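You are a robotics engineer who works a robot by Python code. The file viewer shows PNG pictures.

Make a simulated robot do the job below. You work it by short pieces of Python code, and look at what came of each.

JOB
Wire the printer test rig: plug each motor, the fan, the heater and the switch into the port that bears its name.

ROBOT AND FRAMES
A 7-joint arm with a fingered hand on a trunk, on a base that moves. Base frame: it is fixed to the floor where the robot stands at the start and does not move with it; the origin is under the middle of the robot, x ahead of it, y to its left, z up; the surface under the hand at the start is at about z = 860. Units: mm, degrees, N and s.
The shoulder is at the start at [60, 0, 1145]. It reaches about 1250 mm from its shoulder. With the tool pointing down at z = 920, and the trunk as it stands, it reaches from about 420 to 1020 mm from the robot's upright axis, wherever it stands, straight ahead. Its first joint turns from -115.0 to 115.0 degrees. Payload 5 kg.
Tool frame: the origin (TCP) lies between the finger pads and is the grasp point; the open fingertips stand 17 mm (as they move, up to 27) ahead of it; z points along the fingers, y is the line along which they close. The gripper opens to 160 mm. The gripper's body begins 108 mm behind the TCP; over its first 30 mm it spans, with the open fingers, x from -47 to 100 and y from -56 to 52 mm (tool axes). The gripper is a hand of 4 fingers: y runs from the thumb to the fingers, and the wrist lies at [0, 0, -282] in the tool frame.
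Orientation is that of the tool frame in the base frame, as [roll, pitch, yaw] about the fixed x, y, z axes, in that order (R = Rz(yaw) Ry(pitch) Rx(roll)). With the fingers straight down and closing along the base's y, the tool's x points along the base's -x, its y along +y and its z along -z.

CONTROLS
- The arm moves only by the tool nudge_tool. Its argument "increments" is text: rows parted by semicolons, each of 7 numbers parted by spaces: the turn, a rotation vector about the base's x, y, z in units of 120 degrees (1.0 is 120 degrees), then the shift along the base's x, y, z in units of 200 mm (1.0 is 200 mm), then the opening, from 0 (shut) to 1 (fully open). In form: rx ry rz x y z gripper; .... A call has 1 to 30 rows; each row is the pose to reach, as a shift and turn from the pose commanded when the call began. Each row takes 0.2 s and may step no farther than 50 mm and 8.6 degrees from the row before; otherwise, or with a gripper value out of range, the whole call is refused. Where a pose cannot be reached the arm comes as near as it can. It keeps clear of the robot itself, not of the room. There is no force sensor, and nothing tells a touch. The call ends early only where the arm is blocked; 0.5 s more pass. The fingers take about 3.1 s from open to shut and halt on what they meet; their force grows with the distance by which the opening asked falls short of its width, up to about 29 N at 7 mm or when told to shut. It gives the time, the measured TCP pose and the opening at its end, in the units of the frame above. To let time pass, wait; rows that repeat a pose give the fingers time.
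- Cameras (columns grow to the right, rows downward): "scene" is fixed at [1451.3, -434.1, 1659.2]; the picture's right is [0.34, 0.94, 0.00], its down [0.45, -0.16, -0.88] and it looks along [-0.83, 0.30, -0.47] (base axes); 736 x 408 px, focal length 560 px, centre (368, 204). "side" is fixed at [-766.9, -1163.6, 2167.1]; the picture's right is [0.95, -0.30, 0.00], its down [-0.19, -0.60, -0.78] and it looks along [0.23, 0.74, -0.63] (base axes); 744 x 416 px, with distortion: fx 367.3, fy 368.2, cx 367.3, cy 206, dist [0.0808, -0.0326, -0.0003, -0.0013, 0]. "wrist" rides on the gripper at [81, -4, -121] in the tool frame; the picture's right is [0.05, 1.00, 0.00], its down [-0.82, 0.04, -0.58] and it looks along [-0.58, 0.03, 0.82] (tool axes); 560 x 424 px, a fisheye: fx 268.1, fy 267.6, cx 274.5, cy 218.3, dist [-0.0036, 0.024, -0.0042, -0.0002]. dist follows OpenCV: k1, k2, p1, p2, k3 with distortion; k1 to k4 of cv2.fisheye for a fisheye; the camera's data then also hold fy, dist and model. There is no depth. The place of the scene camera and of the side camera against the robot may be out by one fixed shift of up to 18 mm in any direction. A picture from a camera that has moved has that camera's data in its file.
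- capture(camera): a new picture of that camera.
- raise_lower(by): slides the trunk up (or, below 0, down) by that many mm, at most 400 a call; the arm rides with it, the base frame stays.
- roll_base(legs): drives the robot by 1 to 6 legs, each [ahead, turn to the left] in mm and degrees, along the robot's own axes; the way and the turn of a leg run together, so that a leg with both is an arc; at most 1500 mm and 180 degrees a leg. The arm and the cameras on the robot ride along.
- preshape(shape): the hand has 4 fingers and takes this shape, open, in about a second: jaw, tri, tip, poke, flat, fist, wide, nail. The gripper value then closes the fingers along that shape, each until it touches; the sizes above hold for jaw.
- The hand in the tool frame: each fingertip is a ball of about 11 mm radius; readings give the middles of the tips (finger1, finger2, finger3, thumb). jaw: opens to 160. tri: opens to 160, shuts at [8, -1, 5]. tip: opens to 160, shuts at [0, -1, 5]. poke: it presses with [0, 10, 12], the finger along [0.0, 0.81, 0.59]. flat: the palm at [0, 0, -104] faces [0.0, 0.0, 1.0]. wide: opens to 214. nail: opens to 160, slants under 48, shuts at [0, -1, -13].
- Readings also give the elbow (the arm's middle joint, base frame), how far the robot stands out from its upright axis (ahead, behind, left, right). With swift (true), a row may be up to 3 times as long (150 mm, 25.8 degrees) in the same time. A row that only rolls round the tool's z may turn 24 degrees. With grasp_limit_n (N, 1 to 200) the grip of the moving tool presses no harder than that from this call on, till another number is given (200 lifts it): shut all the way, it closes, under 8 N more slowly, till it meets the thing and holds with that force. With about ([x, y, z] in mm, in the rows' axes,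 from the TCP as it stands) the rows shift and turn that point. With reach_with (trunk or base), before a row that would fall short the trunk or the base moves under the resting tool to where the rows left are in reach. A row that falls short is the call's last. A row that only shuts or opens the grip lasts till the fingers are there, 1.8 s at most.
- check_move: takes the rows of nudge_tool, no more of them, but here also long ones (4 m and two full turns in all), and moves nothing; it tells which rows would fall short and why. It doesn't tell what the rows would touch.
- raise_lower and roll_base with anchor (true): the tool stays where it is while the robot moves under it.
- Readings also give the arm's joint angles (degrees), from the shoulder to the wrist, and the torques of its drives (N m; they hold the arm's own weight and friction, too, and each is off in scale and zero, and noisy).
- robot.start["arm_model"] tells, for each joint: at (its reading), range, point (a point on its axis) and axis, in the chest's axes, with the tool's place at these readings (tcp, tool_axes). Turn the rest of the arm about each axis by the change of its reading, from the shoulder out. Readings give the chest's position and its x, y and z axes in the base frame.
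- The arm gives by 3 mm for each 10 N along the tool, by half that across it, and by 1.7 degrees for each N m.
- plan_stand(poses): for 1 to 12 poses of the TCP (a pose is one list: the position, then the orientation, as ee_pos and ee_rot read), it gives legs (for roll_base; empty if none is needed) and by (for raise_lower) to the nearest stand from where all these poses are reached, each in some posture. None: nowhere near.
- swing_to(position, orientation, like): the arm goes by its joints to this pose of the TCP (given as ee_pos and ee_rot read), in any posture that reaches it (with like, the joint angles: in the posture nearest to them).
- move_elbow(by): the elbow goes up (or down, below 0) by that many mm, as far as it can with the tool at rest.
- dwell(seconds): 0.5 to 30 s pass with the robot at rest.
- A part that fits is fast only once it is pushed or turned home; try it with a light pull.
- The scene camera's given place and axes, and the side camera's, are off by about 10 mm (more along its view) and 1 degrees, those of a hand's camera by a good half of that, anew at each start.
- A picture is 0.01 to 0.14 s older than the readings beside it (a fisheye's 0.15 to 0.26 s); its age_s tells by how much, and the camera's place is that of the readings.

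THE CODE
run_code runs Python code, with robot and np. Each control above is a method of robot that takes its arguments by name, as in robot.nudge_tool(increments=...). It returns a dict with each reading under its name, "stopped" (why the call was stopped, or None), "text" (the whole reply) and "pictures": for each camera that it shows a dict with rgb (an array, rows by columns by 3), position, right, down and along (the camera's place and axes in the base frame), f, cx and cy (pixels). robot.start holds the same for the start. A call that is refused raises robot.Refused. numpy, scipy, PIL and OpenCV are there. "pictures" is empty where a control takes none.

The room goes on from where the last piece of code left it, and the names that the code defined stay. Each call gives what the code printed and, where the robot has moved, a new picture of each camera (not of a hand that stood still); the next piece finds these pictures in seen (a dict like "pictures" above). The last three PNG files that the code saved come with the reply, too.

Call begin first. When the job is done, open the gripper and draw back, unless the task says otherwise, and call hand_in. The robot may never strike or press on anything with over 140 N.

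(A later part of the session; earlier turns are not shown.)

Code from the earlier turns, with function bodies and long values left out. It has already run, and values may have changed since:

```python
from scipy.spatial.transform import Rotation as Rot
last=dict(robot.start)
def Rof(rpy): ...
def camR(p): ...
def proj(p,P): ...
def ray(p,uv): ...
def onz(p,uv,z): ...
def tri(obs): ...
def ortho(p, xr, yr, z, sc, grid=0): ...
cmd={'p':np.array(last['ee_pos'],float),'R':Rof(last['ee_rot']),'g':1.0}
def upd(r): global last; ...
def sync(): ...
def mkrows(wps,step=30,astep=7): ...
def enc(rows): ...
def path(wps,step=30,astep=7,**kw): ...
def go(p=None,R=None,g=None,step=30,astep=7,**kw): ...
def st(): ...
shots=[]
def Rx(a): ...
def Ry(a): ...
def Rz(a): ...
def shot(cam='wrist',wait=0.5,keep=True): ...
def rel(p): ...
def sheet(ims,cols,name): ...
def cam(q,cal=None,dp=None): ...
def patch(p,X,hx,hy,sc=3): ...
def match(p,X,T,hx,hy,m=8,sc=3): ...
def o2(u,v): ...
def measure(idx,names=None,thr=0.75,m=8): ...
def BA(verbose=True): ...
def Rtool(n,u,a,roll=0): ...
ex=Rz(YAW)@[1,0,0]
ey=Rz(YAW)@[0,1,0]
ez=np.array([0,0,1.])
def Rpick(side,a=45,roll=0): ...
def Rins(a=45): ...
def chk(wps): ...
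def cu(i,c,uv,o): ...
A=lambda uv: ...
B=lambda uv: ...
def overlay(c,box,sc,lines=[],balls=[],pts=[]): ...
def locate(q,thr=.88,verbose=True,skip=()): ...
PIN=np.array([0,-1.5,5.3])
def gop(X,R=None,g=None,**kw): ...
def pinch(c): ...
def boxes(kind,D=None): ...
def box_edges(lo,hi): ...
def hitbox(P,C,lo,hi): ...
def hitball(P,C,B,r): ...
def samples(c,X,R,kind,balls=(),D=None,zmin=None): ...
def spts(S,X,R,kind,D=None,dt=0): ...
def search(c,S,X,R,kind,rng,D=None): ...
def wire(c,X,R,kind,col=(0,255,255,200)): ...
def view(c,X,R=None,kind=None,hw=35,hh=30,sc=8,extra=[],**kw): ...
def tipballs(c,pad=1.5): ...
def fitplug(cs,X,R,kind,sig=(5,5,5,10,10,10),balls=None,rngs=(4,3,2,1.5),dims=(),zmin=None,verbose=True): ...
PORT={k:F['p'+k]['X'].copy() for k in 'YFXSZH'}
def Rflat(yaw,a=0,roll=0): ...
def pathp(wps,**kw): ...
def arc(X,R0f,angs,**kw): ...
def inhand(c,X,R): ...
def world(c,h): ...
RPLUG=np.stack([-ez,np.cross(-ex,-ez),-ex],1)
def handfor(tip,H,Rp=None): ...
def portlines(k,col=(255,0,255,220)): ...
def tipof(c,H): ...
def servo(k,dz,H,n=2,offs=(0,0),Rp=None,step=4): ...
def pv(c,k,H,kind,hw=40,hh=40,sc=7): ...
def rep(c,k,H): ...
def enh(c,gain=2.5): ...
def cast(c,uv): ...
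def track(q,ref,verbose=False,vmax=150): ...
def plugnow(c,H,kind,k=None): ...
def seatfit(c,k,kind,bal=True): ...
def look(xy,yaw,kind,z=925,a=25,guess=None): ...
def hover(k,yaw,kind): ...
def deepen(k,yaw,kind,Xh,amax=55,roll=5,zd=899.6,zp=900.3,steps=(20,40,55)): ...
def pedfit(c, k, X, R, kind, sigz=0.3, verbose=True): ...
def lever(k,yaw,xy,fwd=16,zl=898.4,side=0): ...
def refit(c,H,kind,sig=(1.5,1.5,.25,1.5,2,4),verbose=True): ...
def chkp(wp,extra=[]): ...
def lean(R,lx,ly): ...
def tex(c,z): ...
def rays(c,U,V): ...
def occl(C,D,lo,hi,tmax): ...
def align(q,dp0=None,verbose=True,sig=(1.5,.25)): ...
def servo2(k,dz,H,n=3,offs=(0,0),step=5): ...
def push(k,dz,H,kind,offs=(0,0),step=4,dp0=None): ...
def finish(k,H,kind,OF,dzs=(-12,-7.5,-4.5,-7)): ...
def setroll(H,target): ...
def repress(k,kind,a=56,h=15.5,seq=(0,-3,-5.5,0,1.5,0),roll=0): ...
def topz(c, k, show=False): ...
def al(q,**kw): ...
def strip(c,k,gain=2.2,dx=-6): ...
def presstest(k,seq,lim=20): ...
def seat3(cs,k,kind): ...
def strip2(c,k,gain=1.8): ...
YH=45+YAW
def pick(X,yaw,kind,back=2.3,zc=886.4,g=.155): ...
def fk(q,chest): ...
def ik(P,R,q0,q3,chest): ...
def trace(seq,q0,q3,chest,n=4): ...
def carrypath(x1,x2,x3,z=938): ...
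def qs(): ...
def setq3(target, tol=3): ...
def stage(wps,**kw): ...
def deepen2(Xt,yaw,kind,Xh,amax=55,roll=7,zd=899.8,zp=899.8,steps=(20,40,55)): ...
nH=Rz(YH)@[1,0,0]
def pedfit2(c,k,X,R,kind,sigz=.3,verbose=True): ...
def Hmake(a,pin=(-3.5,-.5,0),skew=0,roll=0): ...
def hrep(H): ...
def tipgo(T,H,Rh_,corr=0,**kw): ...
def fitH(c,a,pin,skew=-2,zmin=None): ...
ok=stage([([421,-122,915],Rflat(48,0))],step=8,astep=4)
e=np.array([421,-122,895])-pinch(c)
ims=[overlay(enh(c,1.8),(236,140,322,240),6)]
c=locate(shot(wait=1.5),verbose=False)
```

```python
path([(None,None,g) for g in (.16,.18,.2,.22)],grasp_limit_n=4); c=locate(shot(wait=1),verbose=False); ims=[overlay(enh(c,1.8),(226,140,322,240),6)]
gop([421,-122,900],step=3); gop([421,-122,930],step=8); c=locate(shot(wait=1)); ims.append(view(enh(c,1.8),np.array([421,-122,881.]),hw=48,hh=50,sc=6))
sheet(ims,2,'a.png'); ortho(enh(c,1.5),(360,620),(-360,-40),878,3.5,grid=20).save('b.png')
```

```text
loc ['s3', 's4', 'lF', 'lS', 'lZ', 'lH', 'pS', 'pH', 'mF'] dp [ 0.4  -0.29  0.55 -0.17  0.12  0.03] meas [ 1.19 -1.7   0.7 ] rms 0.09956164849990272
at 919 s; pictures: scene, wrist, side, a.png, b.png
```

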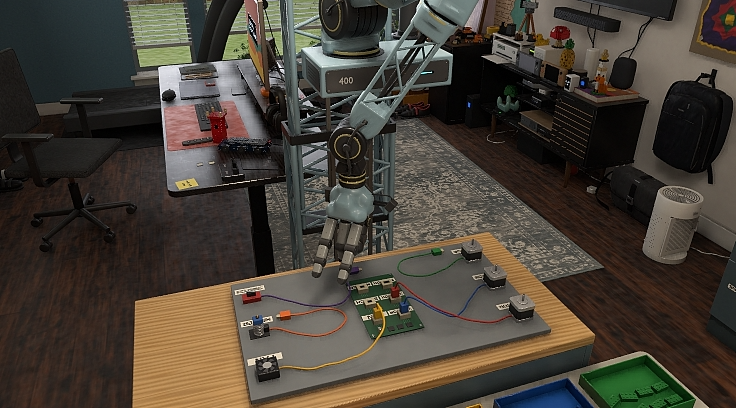

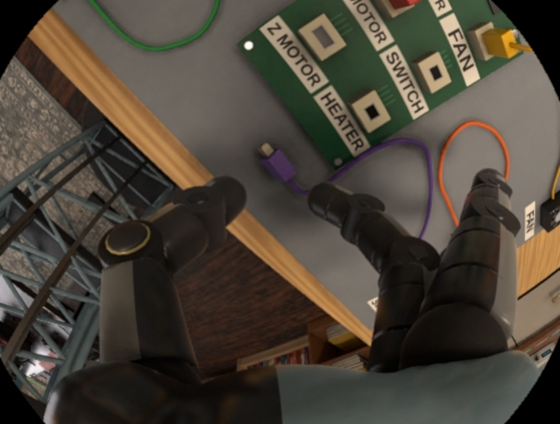

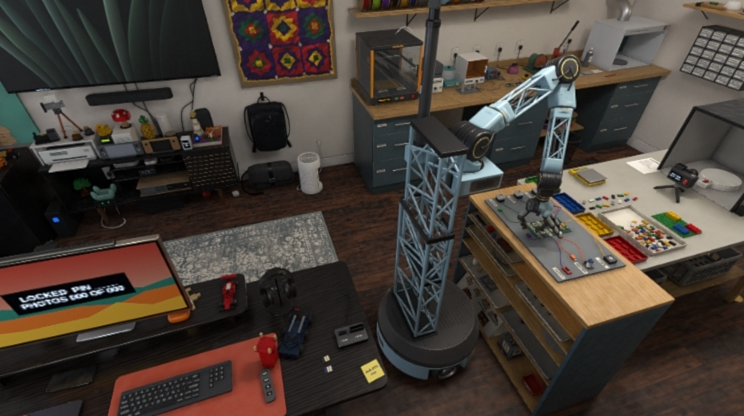

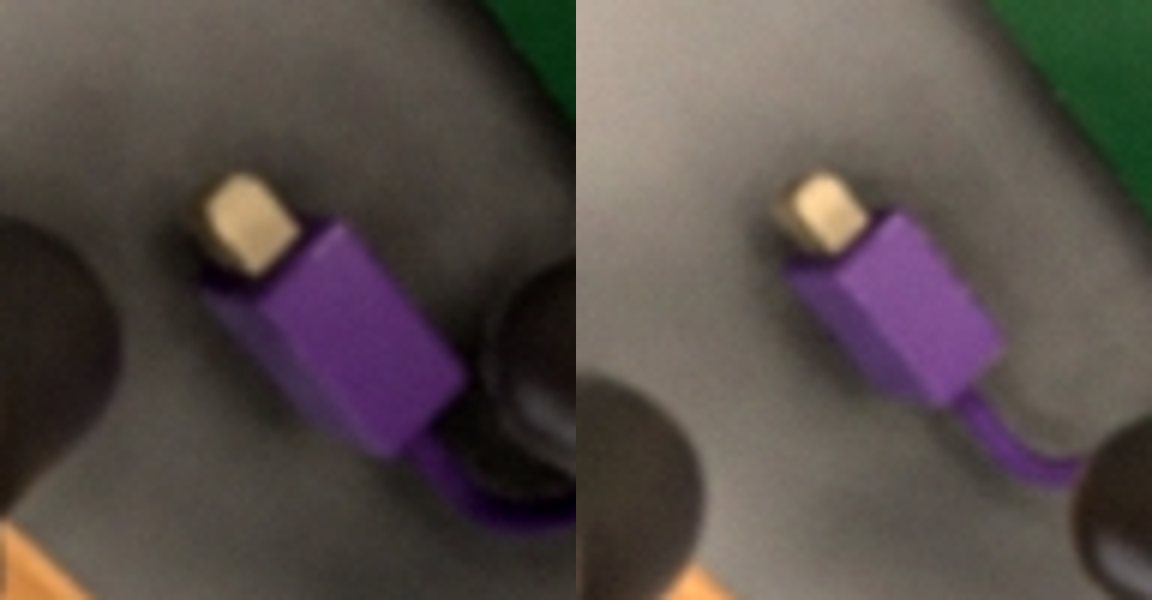

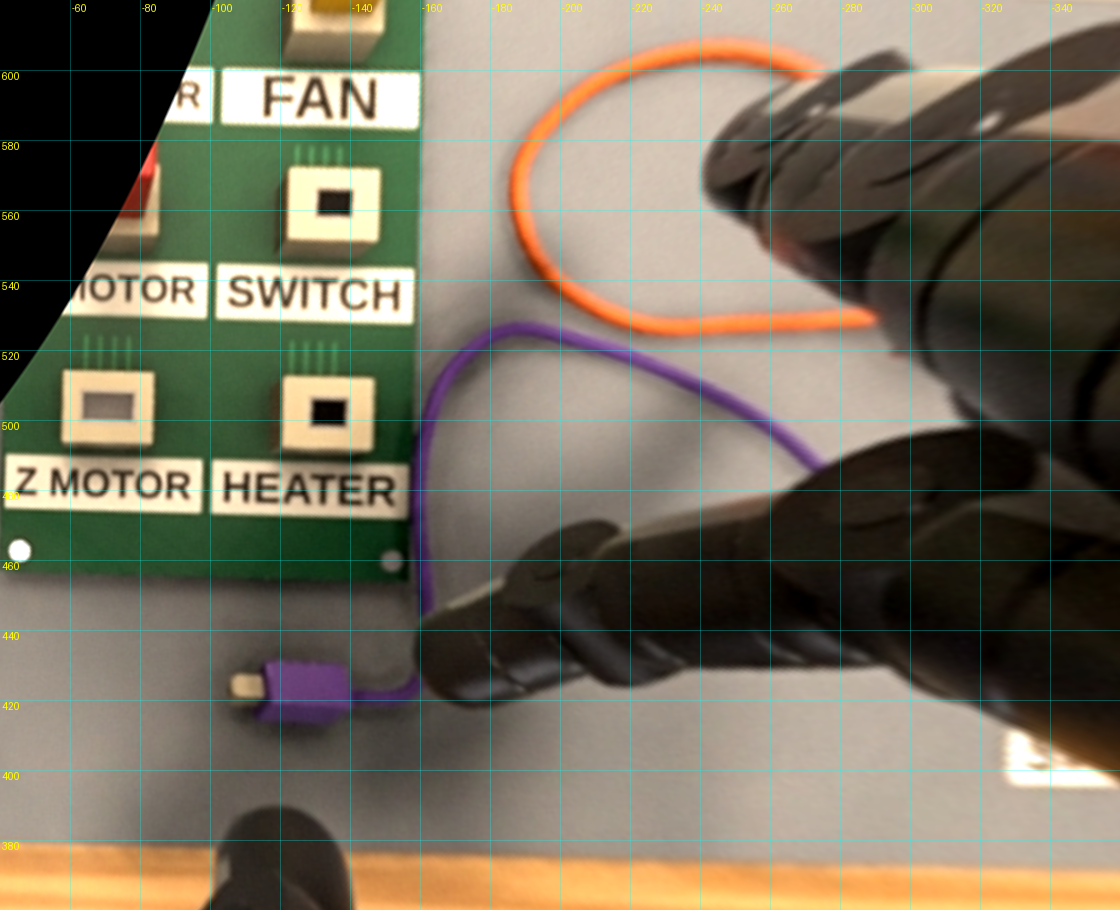

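```python
ok=stage([([421,-115,940],Rflat(87,12,4))],step=10,astep=6); setq3(-36)
c=locate(shot())
X,R=fitplug([c],[420,-122,883],Rz(87)@Rx(90),'s',sig=(4,.1,4,.3,8,.3),rngs=(4,3,2,1.5),balls=[tipballs(c)])
Xp=X; yp=np.degrees(np.arctan2(R[1,0],R[0,0]))%360; print(Xp,yp)
view(enh(c,1.5),X,R,'s',hw=45,hh=40,sc=9).save('a.png')
```

```text
every row is in reach
[ 421 -115  940] [-14.1  66.6 -40.7 137.8 -70.8 -52.7  61.8] 34.4
  elbow by 26 None [ -9.4  63.1 -36.  137.8 -70.9 -47.2  59.2] [ 0.62  1.46 -0.38]
loc ['s1', 's3', 'lF', 'lX', 'lZ', 'pS', 'pZ'] dp [-0.12  0.31  0.22 -0.09  0.16 -0.17] meas [ 0.62  1.16 -0.38] rms 0.08998982686927844
fit [ 421.22 -123.85  883.  ] d [-1.78 -0.    1.31  0.01 -5.13 -0.  ] sd [0.29 0.1  0.26 0.3  1.33 0.3 ] med 0.038687432959912116 90
[ 421.22 -123.85  883.  ] 81.86721338558941
at 923 s; pictures: scene, wrist, side, a.png
```

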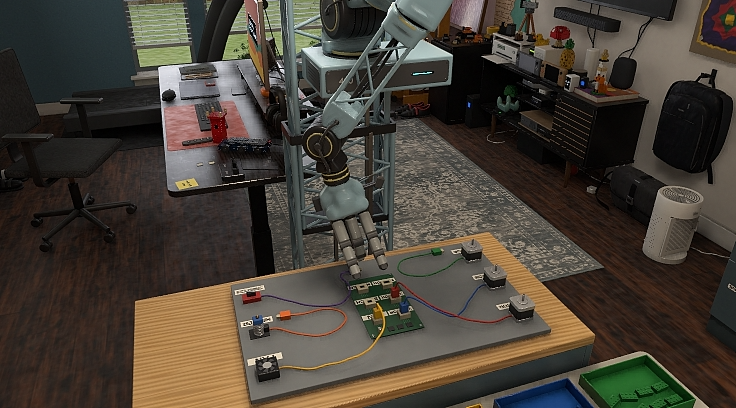

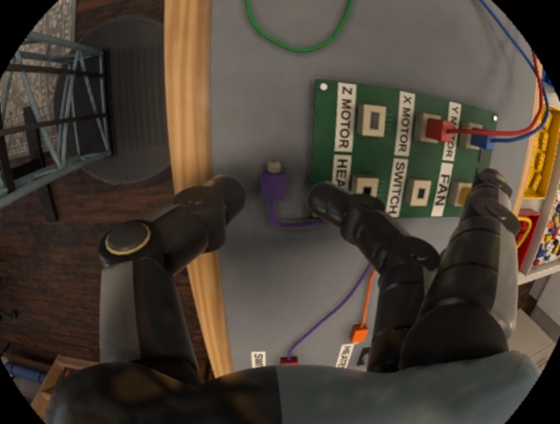

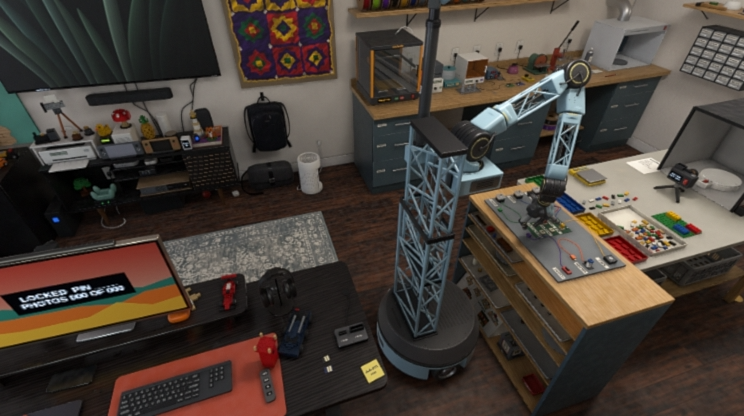

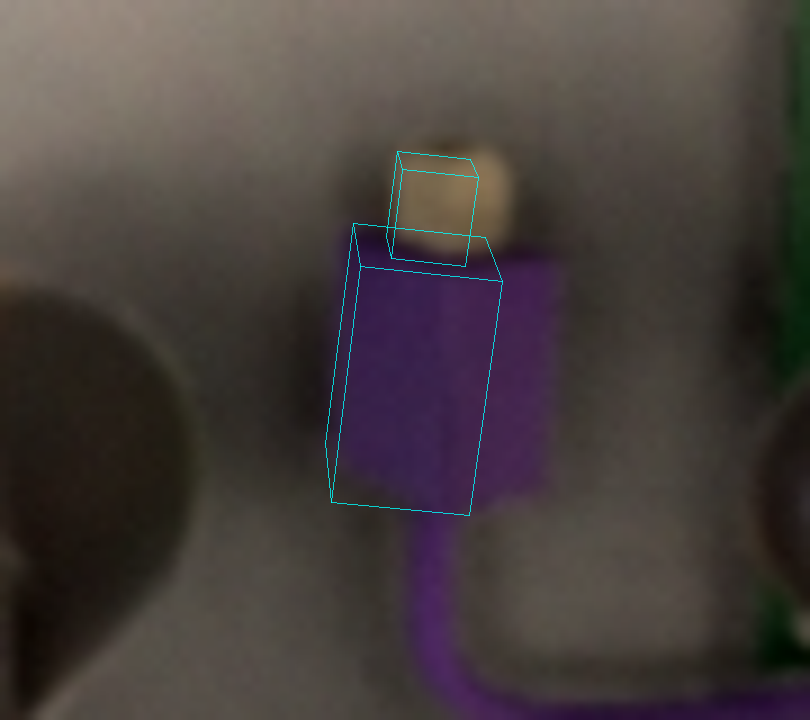

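```python
cs=[cam(shots[-2]),cam(shots[-1])]; ims=[]
for r0 in (50,-50):
    X,R=fitplug(cs,[423,-122,885],Rz(88)@Rx(r0),'s',sig=(4,4,4,15,10,10),rngs=(4,3,2,1.5),balls=[tipballs(c_) for c_ in cs])
    print(r0,X,Rot.from_matrix(R).as_euler('xyz',degrees=True))
    ims+=[view(enh(c_,2),X,R,'s',hw=30,hh=32,sc=8) for c_ in cs]
sheet(ims,2,'a.png')
```

```text
fit [ 423.67 -122.23  890.79] d [-0.21  4.    4.24  8.82  3.5  -7.31] sd [0.27 0.52 0.56 1.23 2.12 2.19] med 0.13488421234094536 219
50 [ 423.67 -122.23  890.79] [58.73  7.97 86.59]
fit [ 424.05 -123.27  885.16] d [-1.24 -0.82 -0.74 -8.36  2.15  1.55] sd [0.21 0.45 0.28 0.93 0.84 1.26] med 0.1977292039415829 244
-50 [ 424.05 -123.27  885.16] [-58.38   2.51  87.17]
at 923 s; pictures: a.png
```

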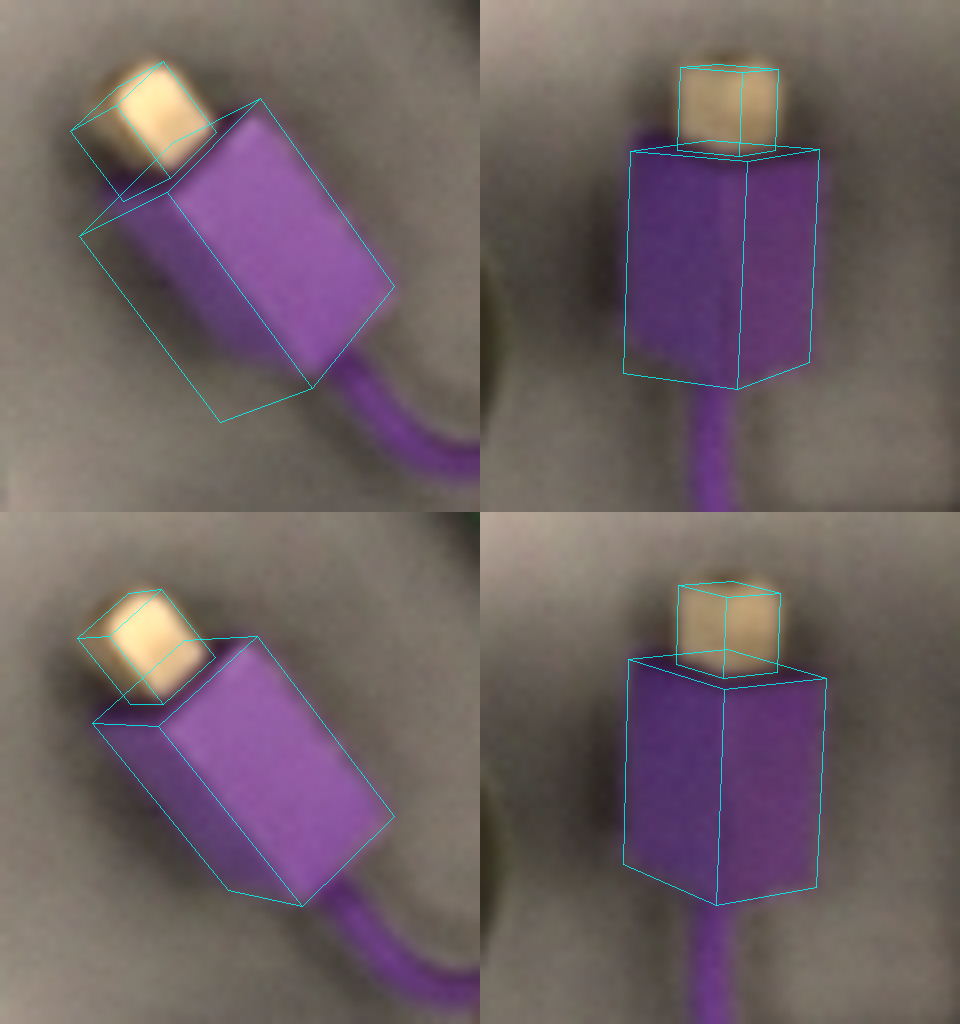

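```python
Xp=X.copy(); yp=87.2; Rk=Rflat(yp,0,3.5); T=Xp-2.8*Rk[:,0]; T[2]=0
ok=chkp([(T+[0,0,925],Rk),(T+[0,0,887],Rk)])
gop(T+[0,0,925],Rk,.17,step=10,astep=4,grasp_limit_n=200); gop(T+[0,0,905],step=6); c=locate(shot())
e=T+[0,0,905]-pinch(c); e[2]=np.clip(e[2],-.7,.7); print(e)
gop(T+e+[0,0,893],step=4); gop(T+e+[0,0,887.6],step=2); c=locate(shot(),verbose=False); print('down',pinch(c),last['joint torques'],c['tips'])
ims=[view(enh(c,2),Xp,hw=36,hh=36,sc=7)]
go(g=.02,grasp_limit_n=5); c=locate(shot(wait=1),verbose=False); print(c['gap'],c['tips'],pinch(c)); ims.append(view(enh(c,2),Xp,hw=36,hh=36,sc=7))
sheet(ims,2,'a.png')
```

```text
every row is in reach
loc ['s1', 's3', 'lX', 'lZ', 'pS', 'pZ'] dp [ 0.31  0.43  0.58 -0.09  0.12 -0.21] meas [ 0.72 -0.57  1.82] rms 0.10761214769867106
[-0.3  -0.43 -0.58]
down [ 422.85 -126.13  888.84] [0.93, -31.44, -5.96, 3.8, 0.0, -0.19, 0.45] [[30.5, 123.1, -12.9], [0.4, 24.5, 5.6], [-29.6, 123.2, -15.7], [0.6, -25.5, 3.8]]
9.8 [[29.5, 105.0, 0.0], [0.9, 12.6, 6.2], [-30.1, 101.0, 1.9], [-0.5, -18.4, 3.7]] [ 421.99 -126.21  888.74]
at 931 s; pictures: scene, wrist, side, a.png
```

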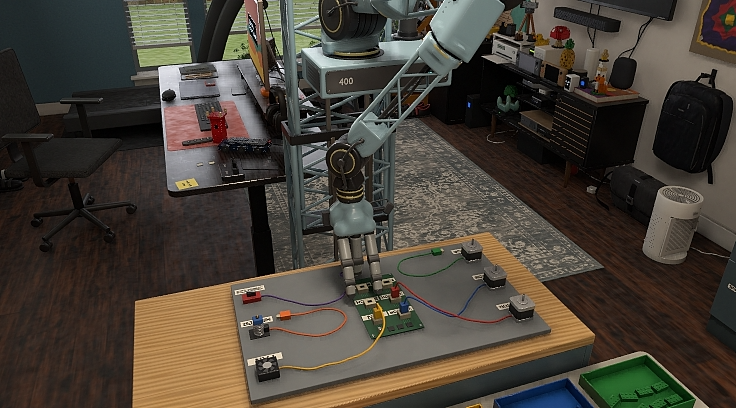

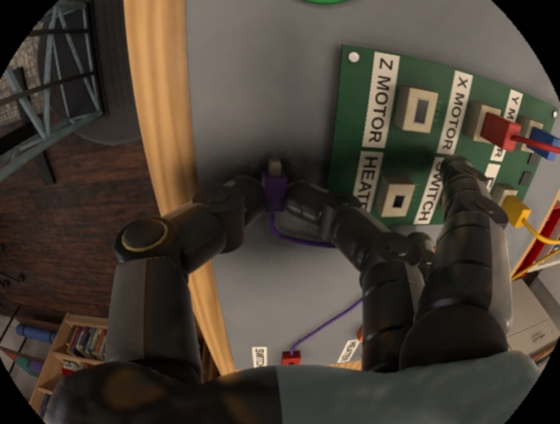

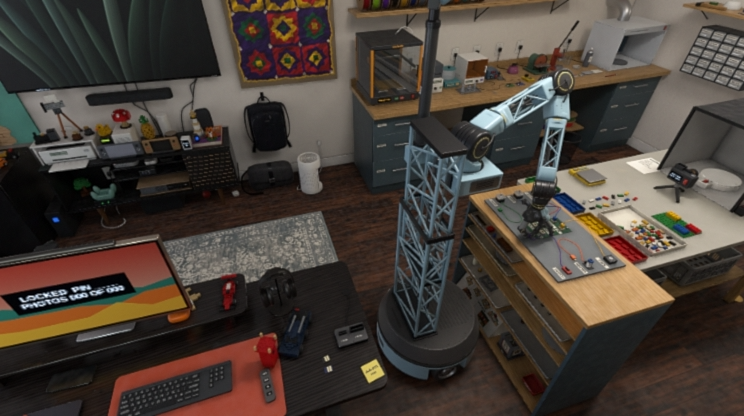

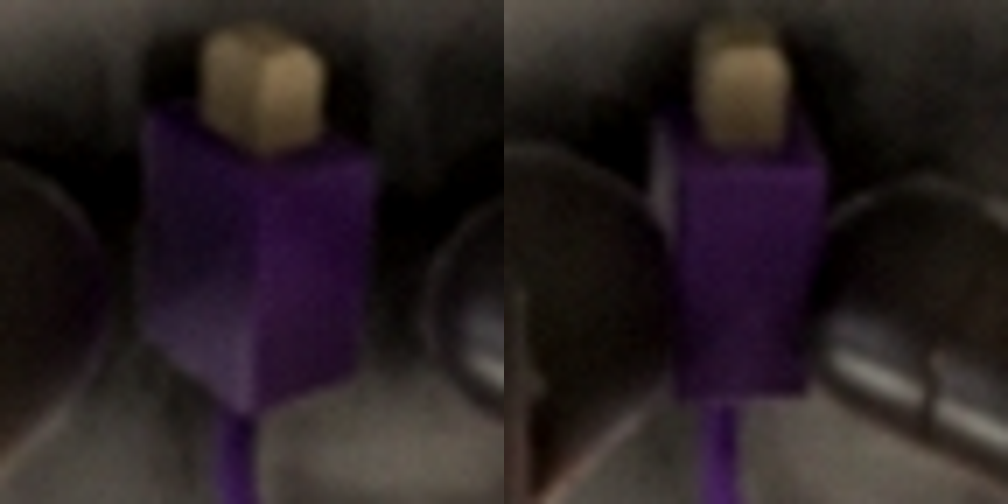

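```python
_boxes=boxes
def boxes(kind,D=None):
    if kind in('t','tm'):
        return [(lo[[0,2,1]],hi[[0,2,1]]) for lo,hi in _boxes('s' if kind=='t' else 'm',D)]
    return _boxes(kind,D)
RPLUG0=RPLUG.copy(); RPLUGT=np.stack([-ez,ex,-ey],1)
def fitH(c,a,pin,skew=0,zmin=None,kind='s',sig=(1.5,1.5,.3,1.5,5,3),rngs=(2,1.5,1.2),roll=0):
    X,R=world(c,Hmake(a,pin,skew,roll)); X,R=fitplug([c],X,R,kind,sig=sig,balls=[tipballs(c,.5)],zmin=zmin,rngs=rngs,verbose=False); H=inhand(c,X,R); hrep(H); return H
H=fitH(c,0,(-2.8,-.5,5.5),kind='t',sig=(2,2,1,5,3,4),rngs=(3,2,1.5)); ims=[view(enh(c,2),*world(c,H),'t',hw=30,hh=36,sc=7)]
go(cmd['p']+[0,0,8],step=3); go(cmd['p']+[0,0,32],step=8); c=locate(shot(wait=1),verbose=False); print(c['gap'])
H=refit(c,H,'t',sig=(2,2,.5,3,4,4)); ims.append(view(enh(c,2),*world(c,H),'t',hw=30,hh=36,sc=7)); sheet(ims,2,'b.png')
CH=PORT['H']+8.8*ex+11.4*ey; PH=CH-3.5*nH
setq3(-40)
if stage([([445,-100,935],Rflat(62)),([470,-85,935],Rflat(YH))],step=12,astep=6):
    setq3(-37); stage([([PH[0],PH[1],925],Rflat(YH))],step=10); gop([PH[0],PH[1],915],step=5)
    c=locate(shot()); H=refit(c,H,'t',sig=(2,2,.5,3,4,4)); Xh,Rh=world(c,H)
    view(enh(c,1.8),Xh,Rh,'t',hw=80,hh=60,sc=6,extra=portlines('H')).save('a.png')
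```

```text
alpha 2.3 skew 0.4 roll 7.3 pinch [-3.56 -0.31  5.09]
8.6
fit [ 424.22 -122.7   921.63] d [-0.33 -0.18 -0.02 -0.22  0.75  2.66] sd [0.31 0.22 0.47 1.45 1.82 1.  ] med 0.16151088539872216 74
alpha 2.695484498271687 skew -2.286234606336212 roll 7.090824341746623 pinch in plug [-3.3  -0.    5.06]
  elbow by -20 None [-20.4  67.  -38.9 138.6 -59.5 -41.6  60.1] [ 1.71  0.06 -0.1 ]
every row is in reach
[ 445 -100  935] [-15.   59.1 -30.  135.7 -68.1 -27.5  91.9] 8.6
every row is in reach
[470 -85 935] [-11.2  56.3 -23.8 133.2 -71.  -21.  113.9] 8.6
  elbow by -46 None [-23.8  62.6 -36.9 133.2 -74.2 -33.9 122.5] [1.17 1.89 0.6 ]
every row is in reach
[ 506. -119.  925.] [-19.9  64.5 -37.6 127.1 -81.  -34.2 127.2] 8.6
loc ['s2', 's3', 's4', 'lF', 'lS', 'pS', 'pZ'] dp [ 0.25 -0.3   0.59 -0.01  0.03 -0.01] meas [ 0.44  0.28 -0.1 ] rms 0.0932856843751566
fit [ 508.43 -116.8   910.45] d [ 0.3  -0.1   0.06  1.48 -0.39 -0.64] sd [0.3  0.21 0.49 1.11 1.39 1.17] med 0.186996213619937 74
alpha 2.3958321956025053 skew -1.5992696972760525 roll 8.583911957123252 pinch in plug [-3.57  0.19  5.02]
at 942 s; pictures: scene, wrist, side, b.png, a.png
```

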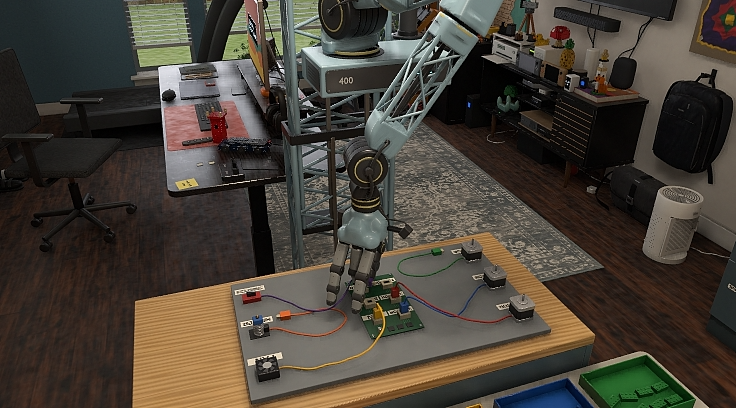

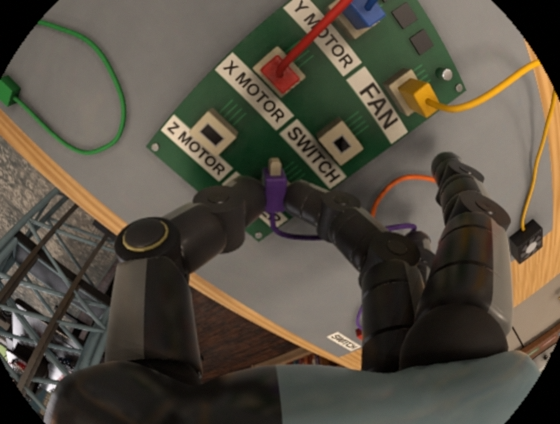

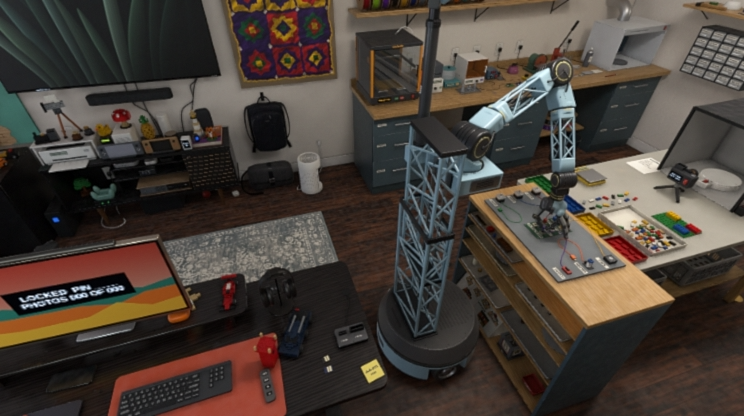

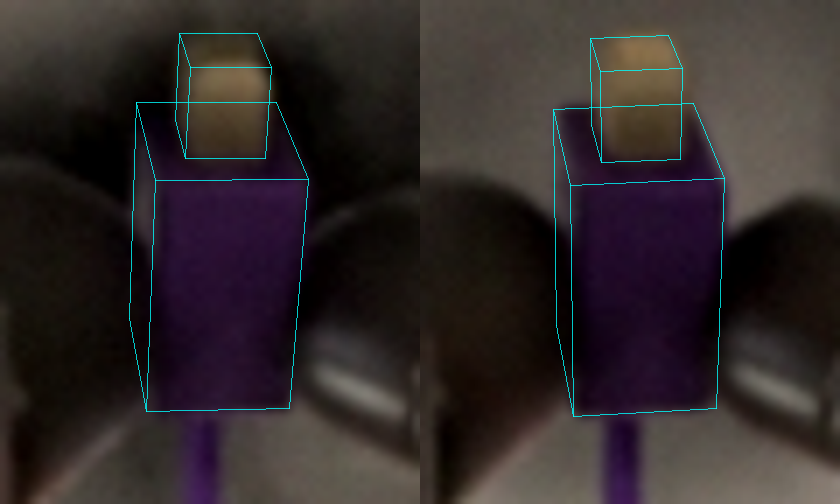

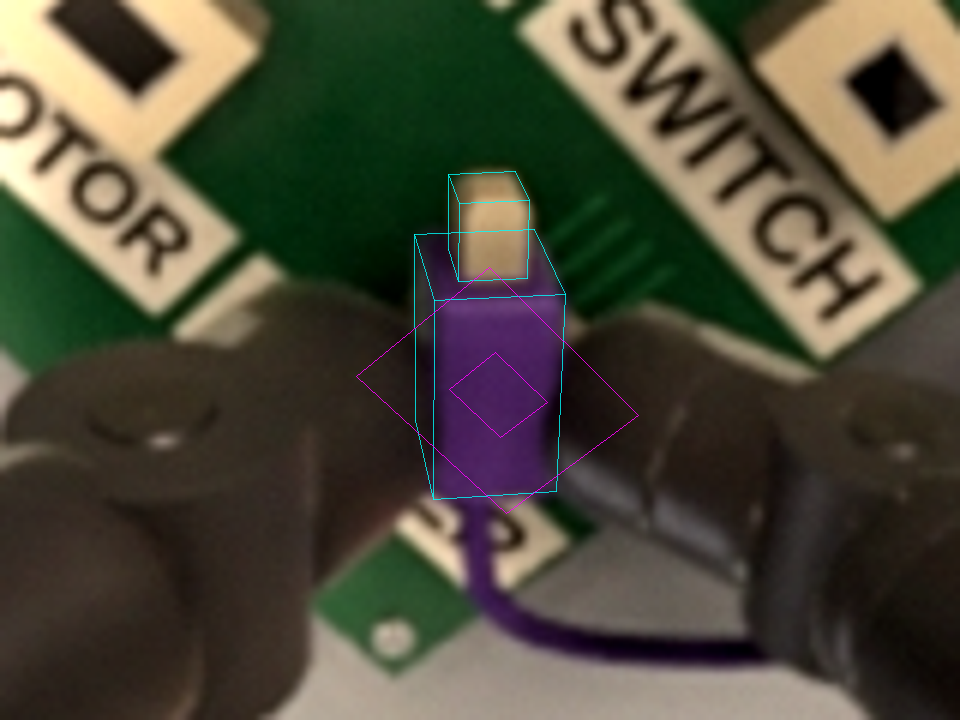

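```python
Xb=Xh+Rh@[0,0,-8]; d=(CH-1.5*nH)-Xb; xy=(cmd['p']+cmd['R']@PIN+d)[:2]; ims=[]
gop([*xy,908],step=2.5); gop([*xy,902.6],step=1); c=locate(shot(),verbose=False); print('deep',pinch(c),c['gap'],last['joint torques'])
H=fitH(c,0,(-3.5,0,2.3),kind='t',sig=(2,2,.7,5,3,4),rngs=(3,2,1.5),roll=-4); ims.append(view(enh(c,1.8),*world(c,H),'t',hw=30,hh=38,sc=7))
a0=0
for a1 in (20,40):
    arc([*xy,902.9],lambda a:Rflat(YH,a,5*max(0,(a-30)/25)),np.arange(a0+2.5,a1+.1,2.5)); a0=a1
    c=locate(shot(),verbose=False); print(a1,pinch(c),c['gap'],last['joint torques'],qs())
    H=fitH(c,a1-8,(-3.5,0,1.5),kind='t',sig=(2,2,.7,5,8,4),rngs=(3,2,1.5),roll=-3); ims.append(view(enh(c,1.8),*world(c,H),'t',hw=30,hh=38,sc=7))
sheet(ims,3,'a.png')
```

```text
deep [ 506.26 -119.94  904.89] 9.7 [0.18, -33.98, -8.56, 1.72, 0.05, -0.04, 0.36]
alpha 2.7 skew -0.9 roll 0.4 pinch [-4.09 -0.32  2.2 ]
20 [ 505.83 -120.36  902.88] 8.9 [-0.61, -34.34, -7.04, 3.28, -0.12, -0.57, 0.28] [ -8.8  69.5 -35.3 130.1 -61.4 -55.7  99.8]
alpha 16.2 skew -0.2 roll -6.3 pinch [-3.17 -0.59  1.29]
40 [ 506.22 -120.39  902.49] 9.0 [-0.53, -35.94, -6.65, 5.01, -0.28, -1.34, 0.39] [  3.7  75.  -31.4 129.8 -58.6 -76.7  85. ]
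alpha 34.5 skew -0.8 roll -7.2 pinch [-4.16 -0.78  1.23]
at 952 s; pictures: scene, wrist, side, a.png
```

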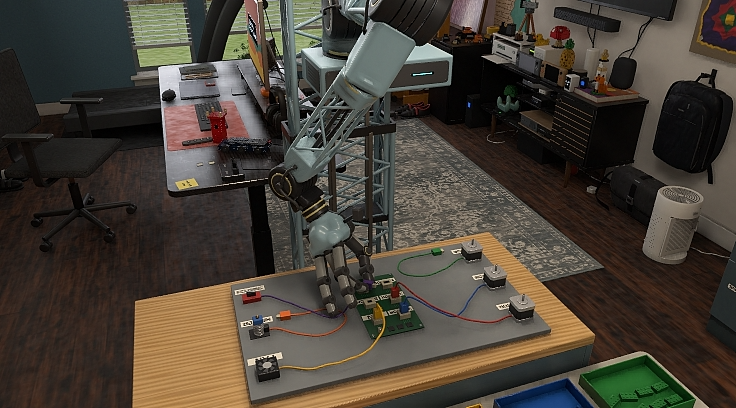

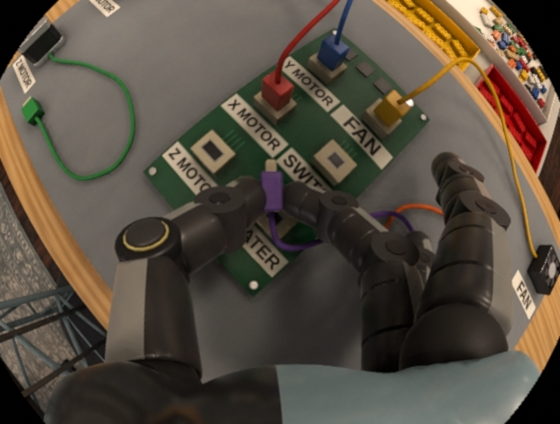

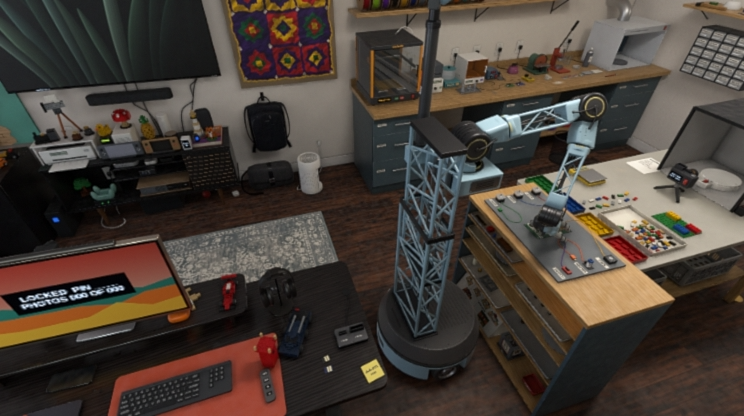

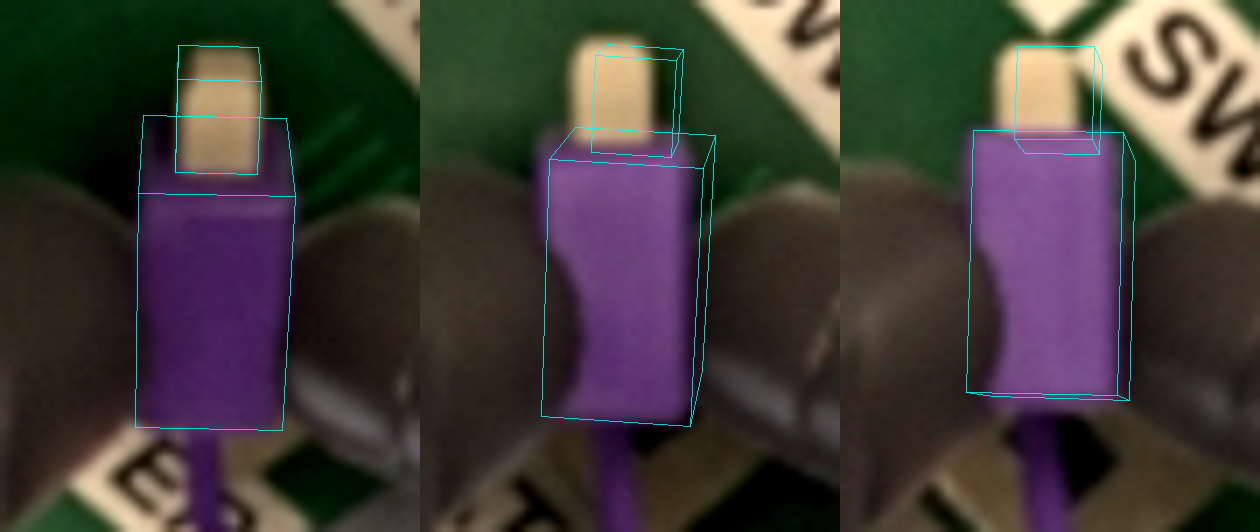

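```python
arc([*xy,903.0],lambda a:Rflat(YH,a,1.7+(a-40)/18*5.3),np.arange(42,58.1,2))
c=locate(shot()); print(pinch(c),c['gap'],c['tips'],last['joint torques'],qs())
H=fitH(c,50,(-4,-2.2,1.2),kind='t',sig=(2,2,.7,5,8,4),rngs=(3,2,1.5)); ims=[view(enh(c,1.8),*world(c,H),'t',hw=30,hh=38,sc=8)]
X,R=world(c,H); g=np.array([[a,b,-8] for a in np.linspace(-10.5,10.5,43) for b in np.linspace(-6,6,25)]); l=(X+g@R.T-PORT['H'])@np.stack([ex,ey,ez],1); ins=(np.abs(l[:,0])<8.8)&(np.abs(l[:,1])<11.4); print('low',l[ins,2].min(),Rot.from_matrix(R).as_euler('xyz',degrees=True))
p0=cmd['p']+cmd['R']@PIN
gop(p0+[0,0,6],step=2); gop(p0+[-10,-5,35],step=8)
stage([([455,-125,940],Rflat(YH,40,4))],step=10,astep=5)
c=locate(shot(wait=1)); print(c['gap']); H=refit(c,H,'t',sig=(2,2,.7,4,8,4)); ims.append(view(enh(c,1.5),*world(c,H),'t',hw=30,hh=38,sc=8)); ims.append(view(enh(c,1.5),world(c,H)[0],hw=30,hh=38,sc=8)); sheet(ims,3,'a.png')
```

```text
loc ['s2', 's3', 's4', 'lF', 'pZ', 'mY'] dp [-0.92  0.79 -0.31 -0.09  0.17 -0.14] meas [-0.69  0.64 -1.27] rms 0.1305853954658866
[ 505.64 -120.23  902.68] 9.0 [[30.2, 101.0, 0.7], [0.0, 12.4, 4.6], [-30.1, 99.5, 1.7], [-1.4, -16.4, 2.2]] [-0.61, -35.22, -6.59, 5.52, -0.37, -1.25, 0.43] [ 14.3  82.7 -27.2 125.1 -61.4 -94.5  72.6]
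alpha 45.7 skew -4.8 roll 2.0 pinch [-5.34 -1.08  1.5 ]
low -1.2110796164479325 [ -6.11 -11.38  49.76]
every row is in reach
[ 455 -125  940] [  5.1  74.8 -34.  136.6 -59.2 -82.2  77.6] 9.0
loc ['s1', 's2', 's3', 's4', 'lF', 'lX', 'lS', 'lZ', 'pZ', 'pH'] dp [-0.14  0.6  -0.95 -0.09  0.19 -0.04] meas [ 0.23  0.23 -0.65] rms 0.051399336361276124
9.0
fit [ 457.49 -120.14  936.88] d [-0.19 -0.13 -0.09 -0.27  1.27 -5.2 ] sd [0.3  0.21 0.67 1.71 2.37 1.12] med 0.17916688876551135 61
alpha 47.14527015426179 skew 0.3738534390385273 roll 1.6540947101963677 pinch in plug [-5.07 -1.41  1.47]
at 963 s; pictures: scene, wrist, side, a.png
```

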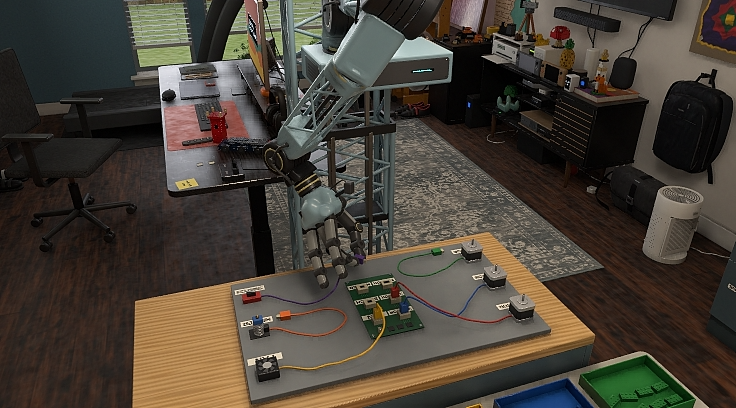

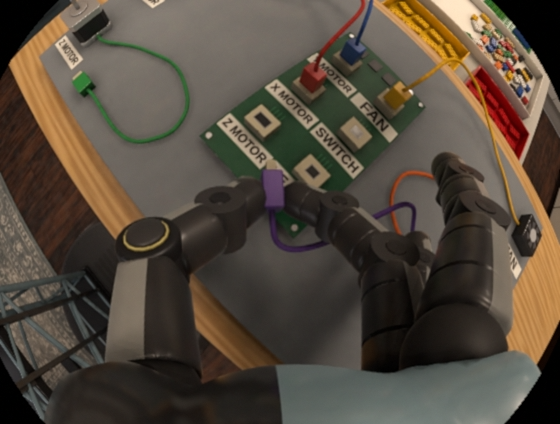

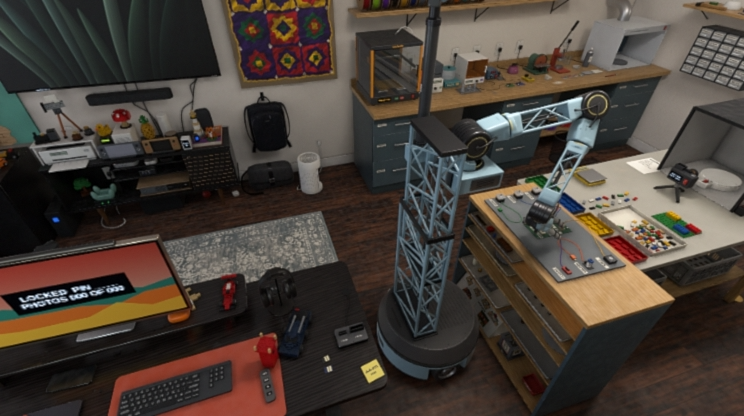

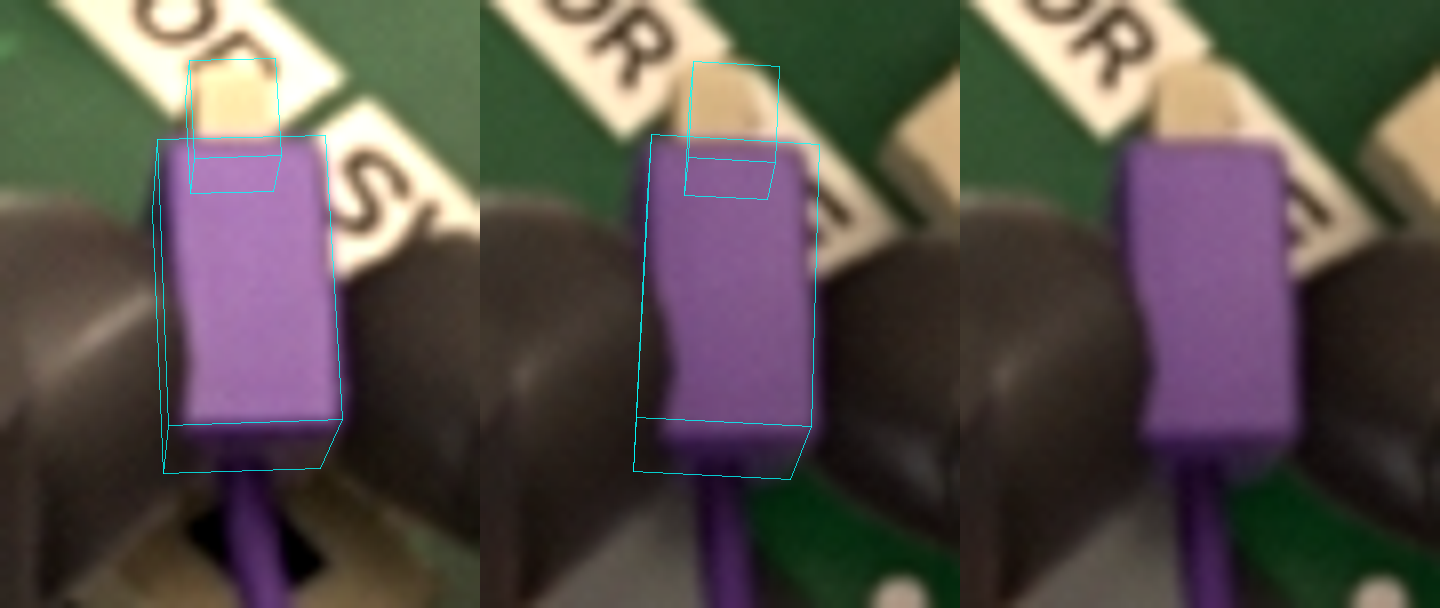

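```python
setq3(-28)
ok=stage([([455,-125,945],lean(Rflat(88),0,-28)),([450,-125,948],lean(Rflat(135),0,-24))],step=12,astep=6)
if ok:
    ok=stage([([445,-125,948],lean(Rflat(178),0,-24)),([440,-125,945],lean(Rflat(225),0,-30)),([428,-125,935],Rflat(268.55,-40))],step=12,astep=6)
c=locate(shot(wait=1)); print(c['gap'])
H=fitH(c,45,(-5,-1.3,1),skew=-4.5,kind='t',sig=(2,2,.7,4,6,3),rngs=(2.5,2,1.5))
sheet([view(enh(c,1.5),*world(c,H),'t',hw=30,hh=38,sc=9),view(enh(c,1.5),world(c,H)[0],hw=30,hh=38,sc=9)],2,'a.png')
```

```text
elbow by 32 None [ 12.9  70.4 -27.2 136.6 -61.  -74.   72.9] [ 0.63  0.63 -1.35]
every row is in reach
[ 455 -125  945] [ -2.1  67.5 -37.6 124.8 -93.6 -60.9  74.7] 9.0
every row is in reach
[ 450 -125  948] [ -3.5  65.5 -37.3 127.3 -91.7 -56.7  26.6] 9.0
every row is in reach
[ 445 -125  948] [ -2.9  65.3 -36.9 128.  -91.6 -56.2 -17. ] 9.0
every row is in reach
[ 440 -125  945] [  1.8  66.7 -35.2 125.7 -95.5 -60.1 -64.1] 9.0
every row is in reach
[ 428 -125  935] [  10.4   69.9  -31.3  121.7 -100.4  -66.  -109.8] 9.0
loc ['s4', 'lF', 'lH', 'pS', 'pZ', 'pH'] dp [-0.71  0.3  -0.53 -0.09  0.02 -0.18] meas [ 0.09  1.07 -0.46] rms 0.0696501339254924
9.0
alpha 46.1 skew -1.7 roll 0.7 pinch [-4.78 -1.56  0.81]
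at 976 s; pictures: scene, wrist, side, a.png
```

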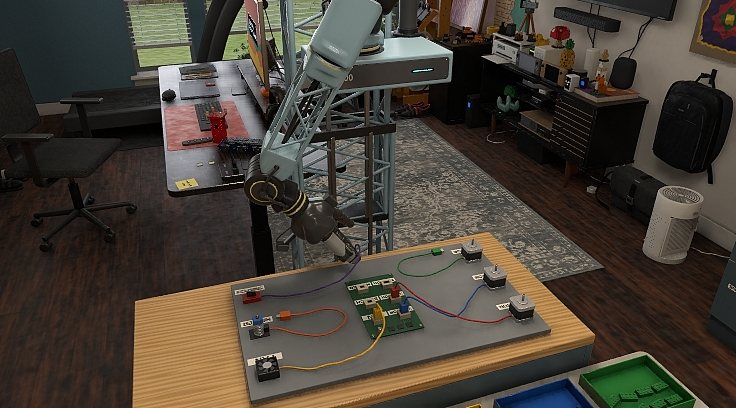

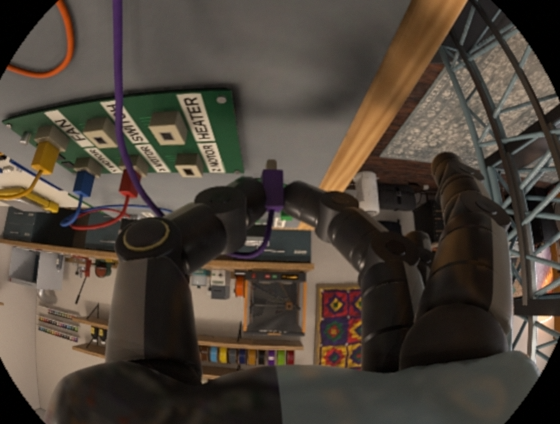

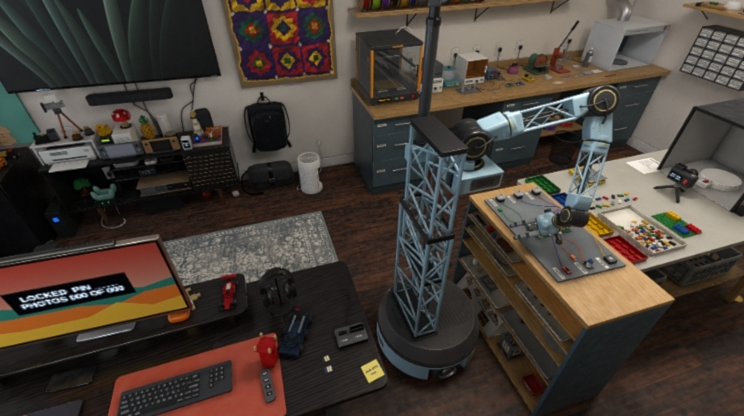

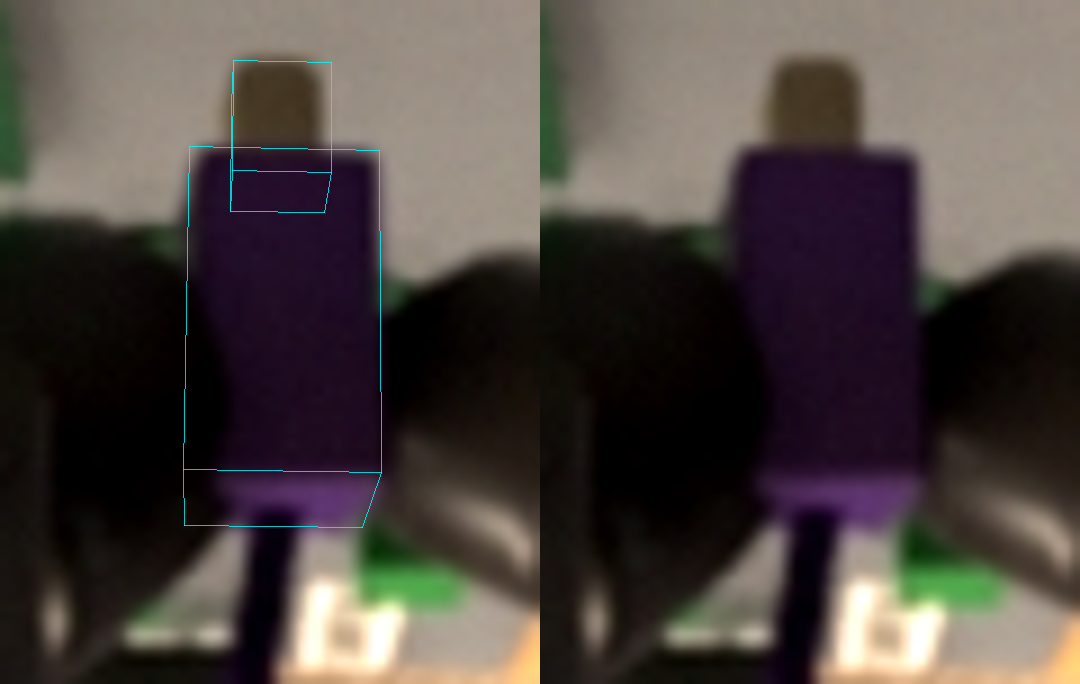

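```python
def linc(c,gain=2.5):
    d=dict(c); d['rgb']=(c['rgb']/255.)**2.2*255*gain; return d
def mixc(c):
    # three brightness curves as the three channels' mean keeps dark edges alive
    d=dict(c); x=c['rgb']/255.; d['rgb']=(x**1.8)*255*3; return d
ims=[]
for r0 in (0,-5,-10):
    H=fitH(mixc(c),46,(-4.8,-1.4,1),skew=-3,kind='t',sig=(2,2,.7,4,6,3),rngs=(2,1.5,1.2),roll=r0)
    ims.append(view(enh(c,2.2),*world(c,H),'t',hw=24,hh=38,sc=10))
sheet(ims,3,'a.png')
```

```text
alpha 45.8 skew -1.8 roll 0.9 pinch [-4.94 -1.57  0.91]
alpha 46.0 skew 1.5 roll -4.7 pinch [-4.92 -1.84  0.94]
alpha 46.0 skew 1.7 roll -5.4 pinch [-4.99 -1.91  1.1 ]
at 976 s; pictures: a.png
```

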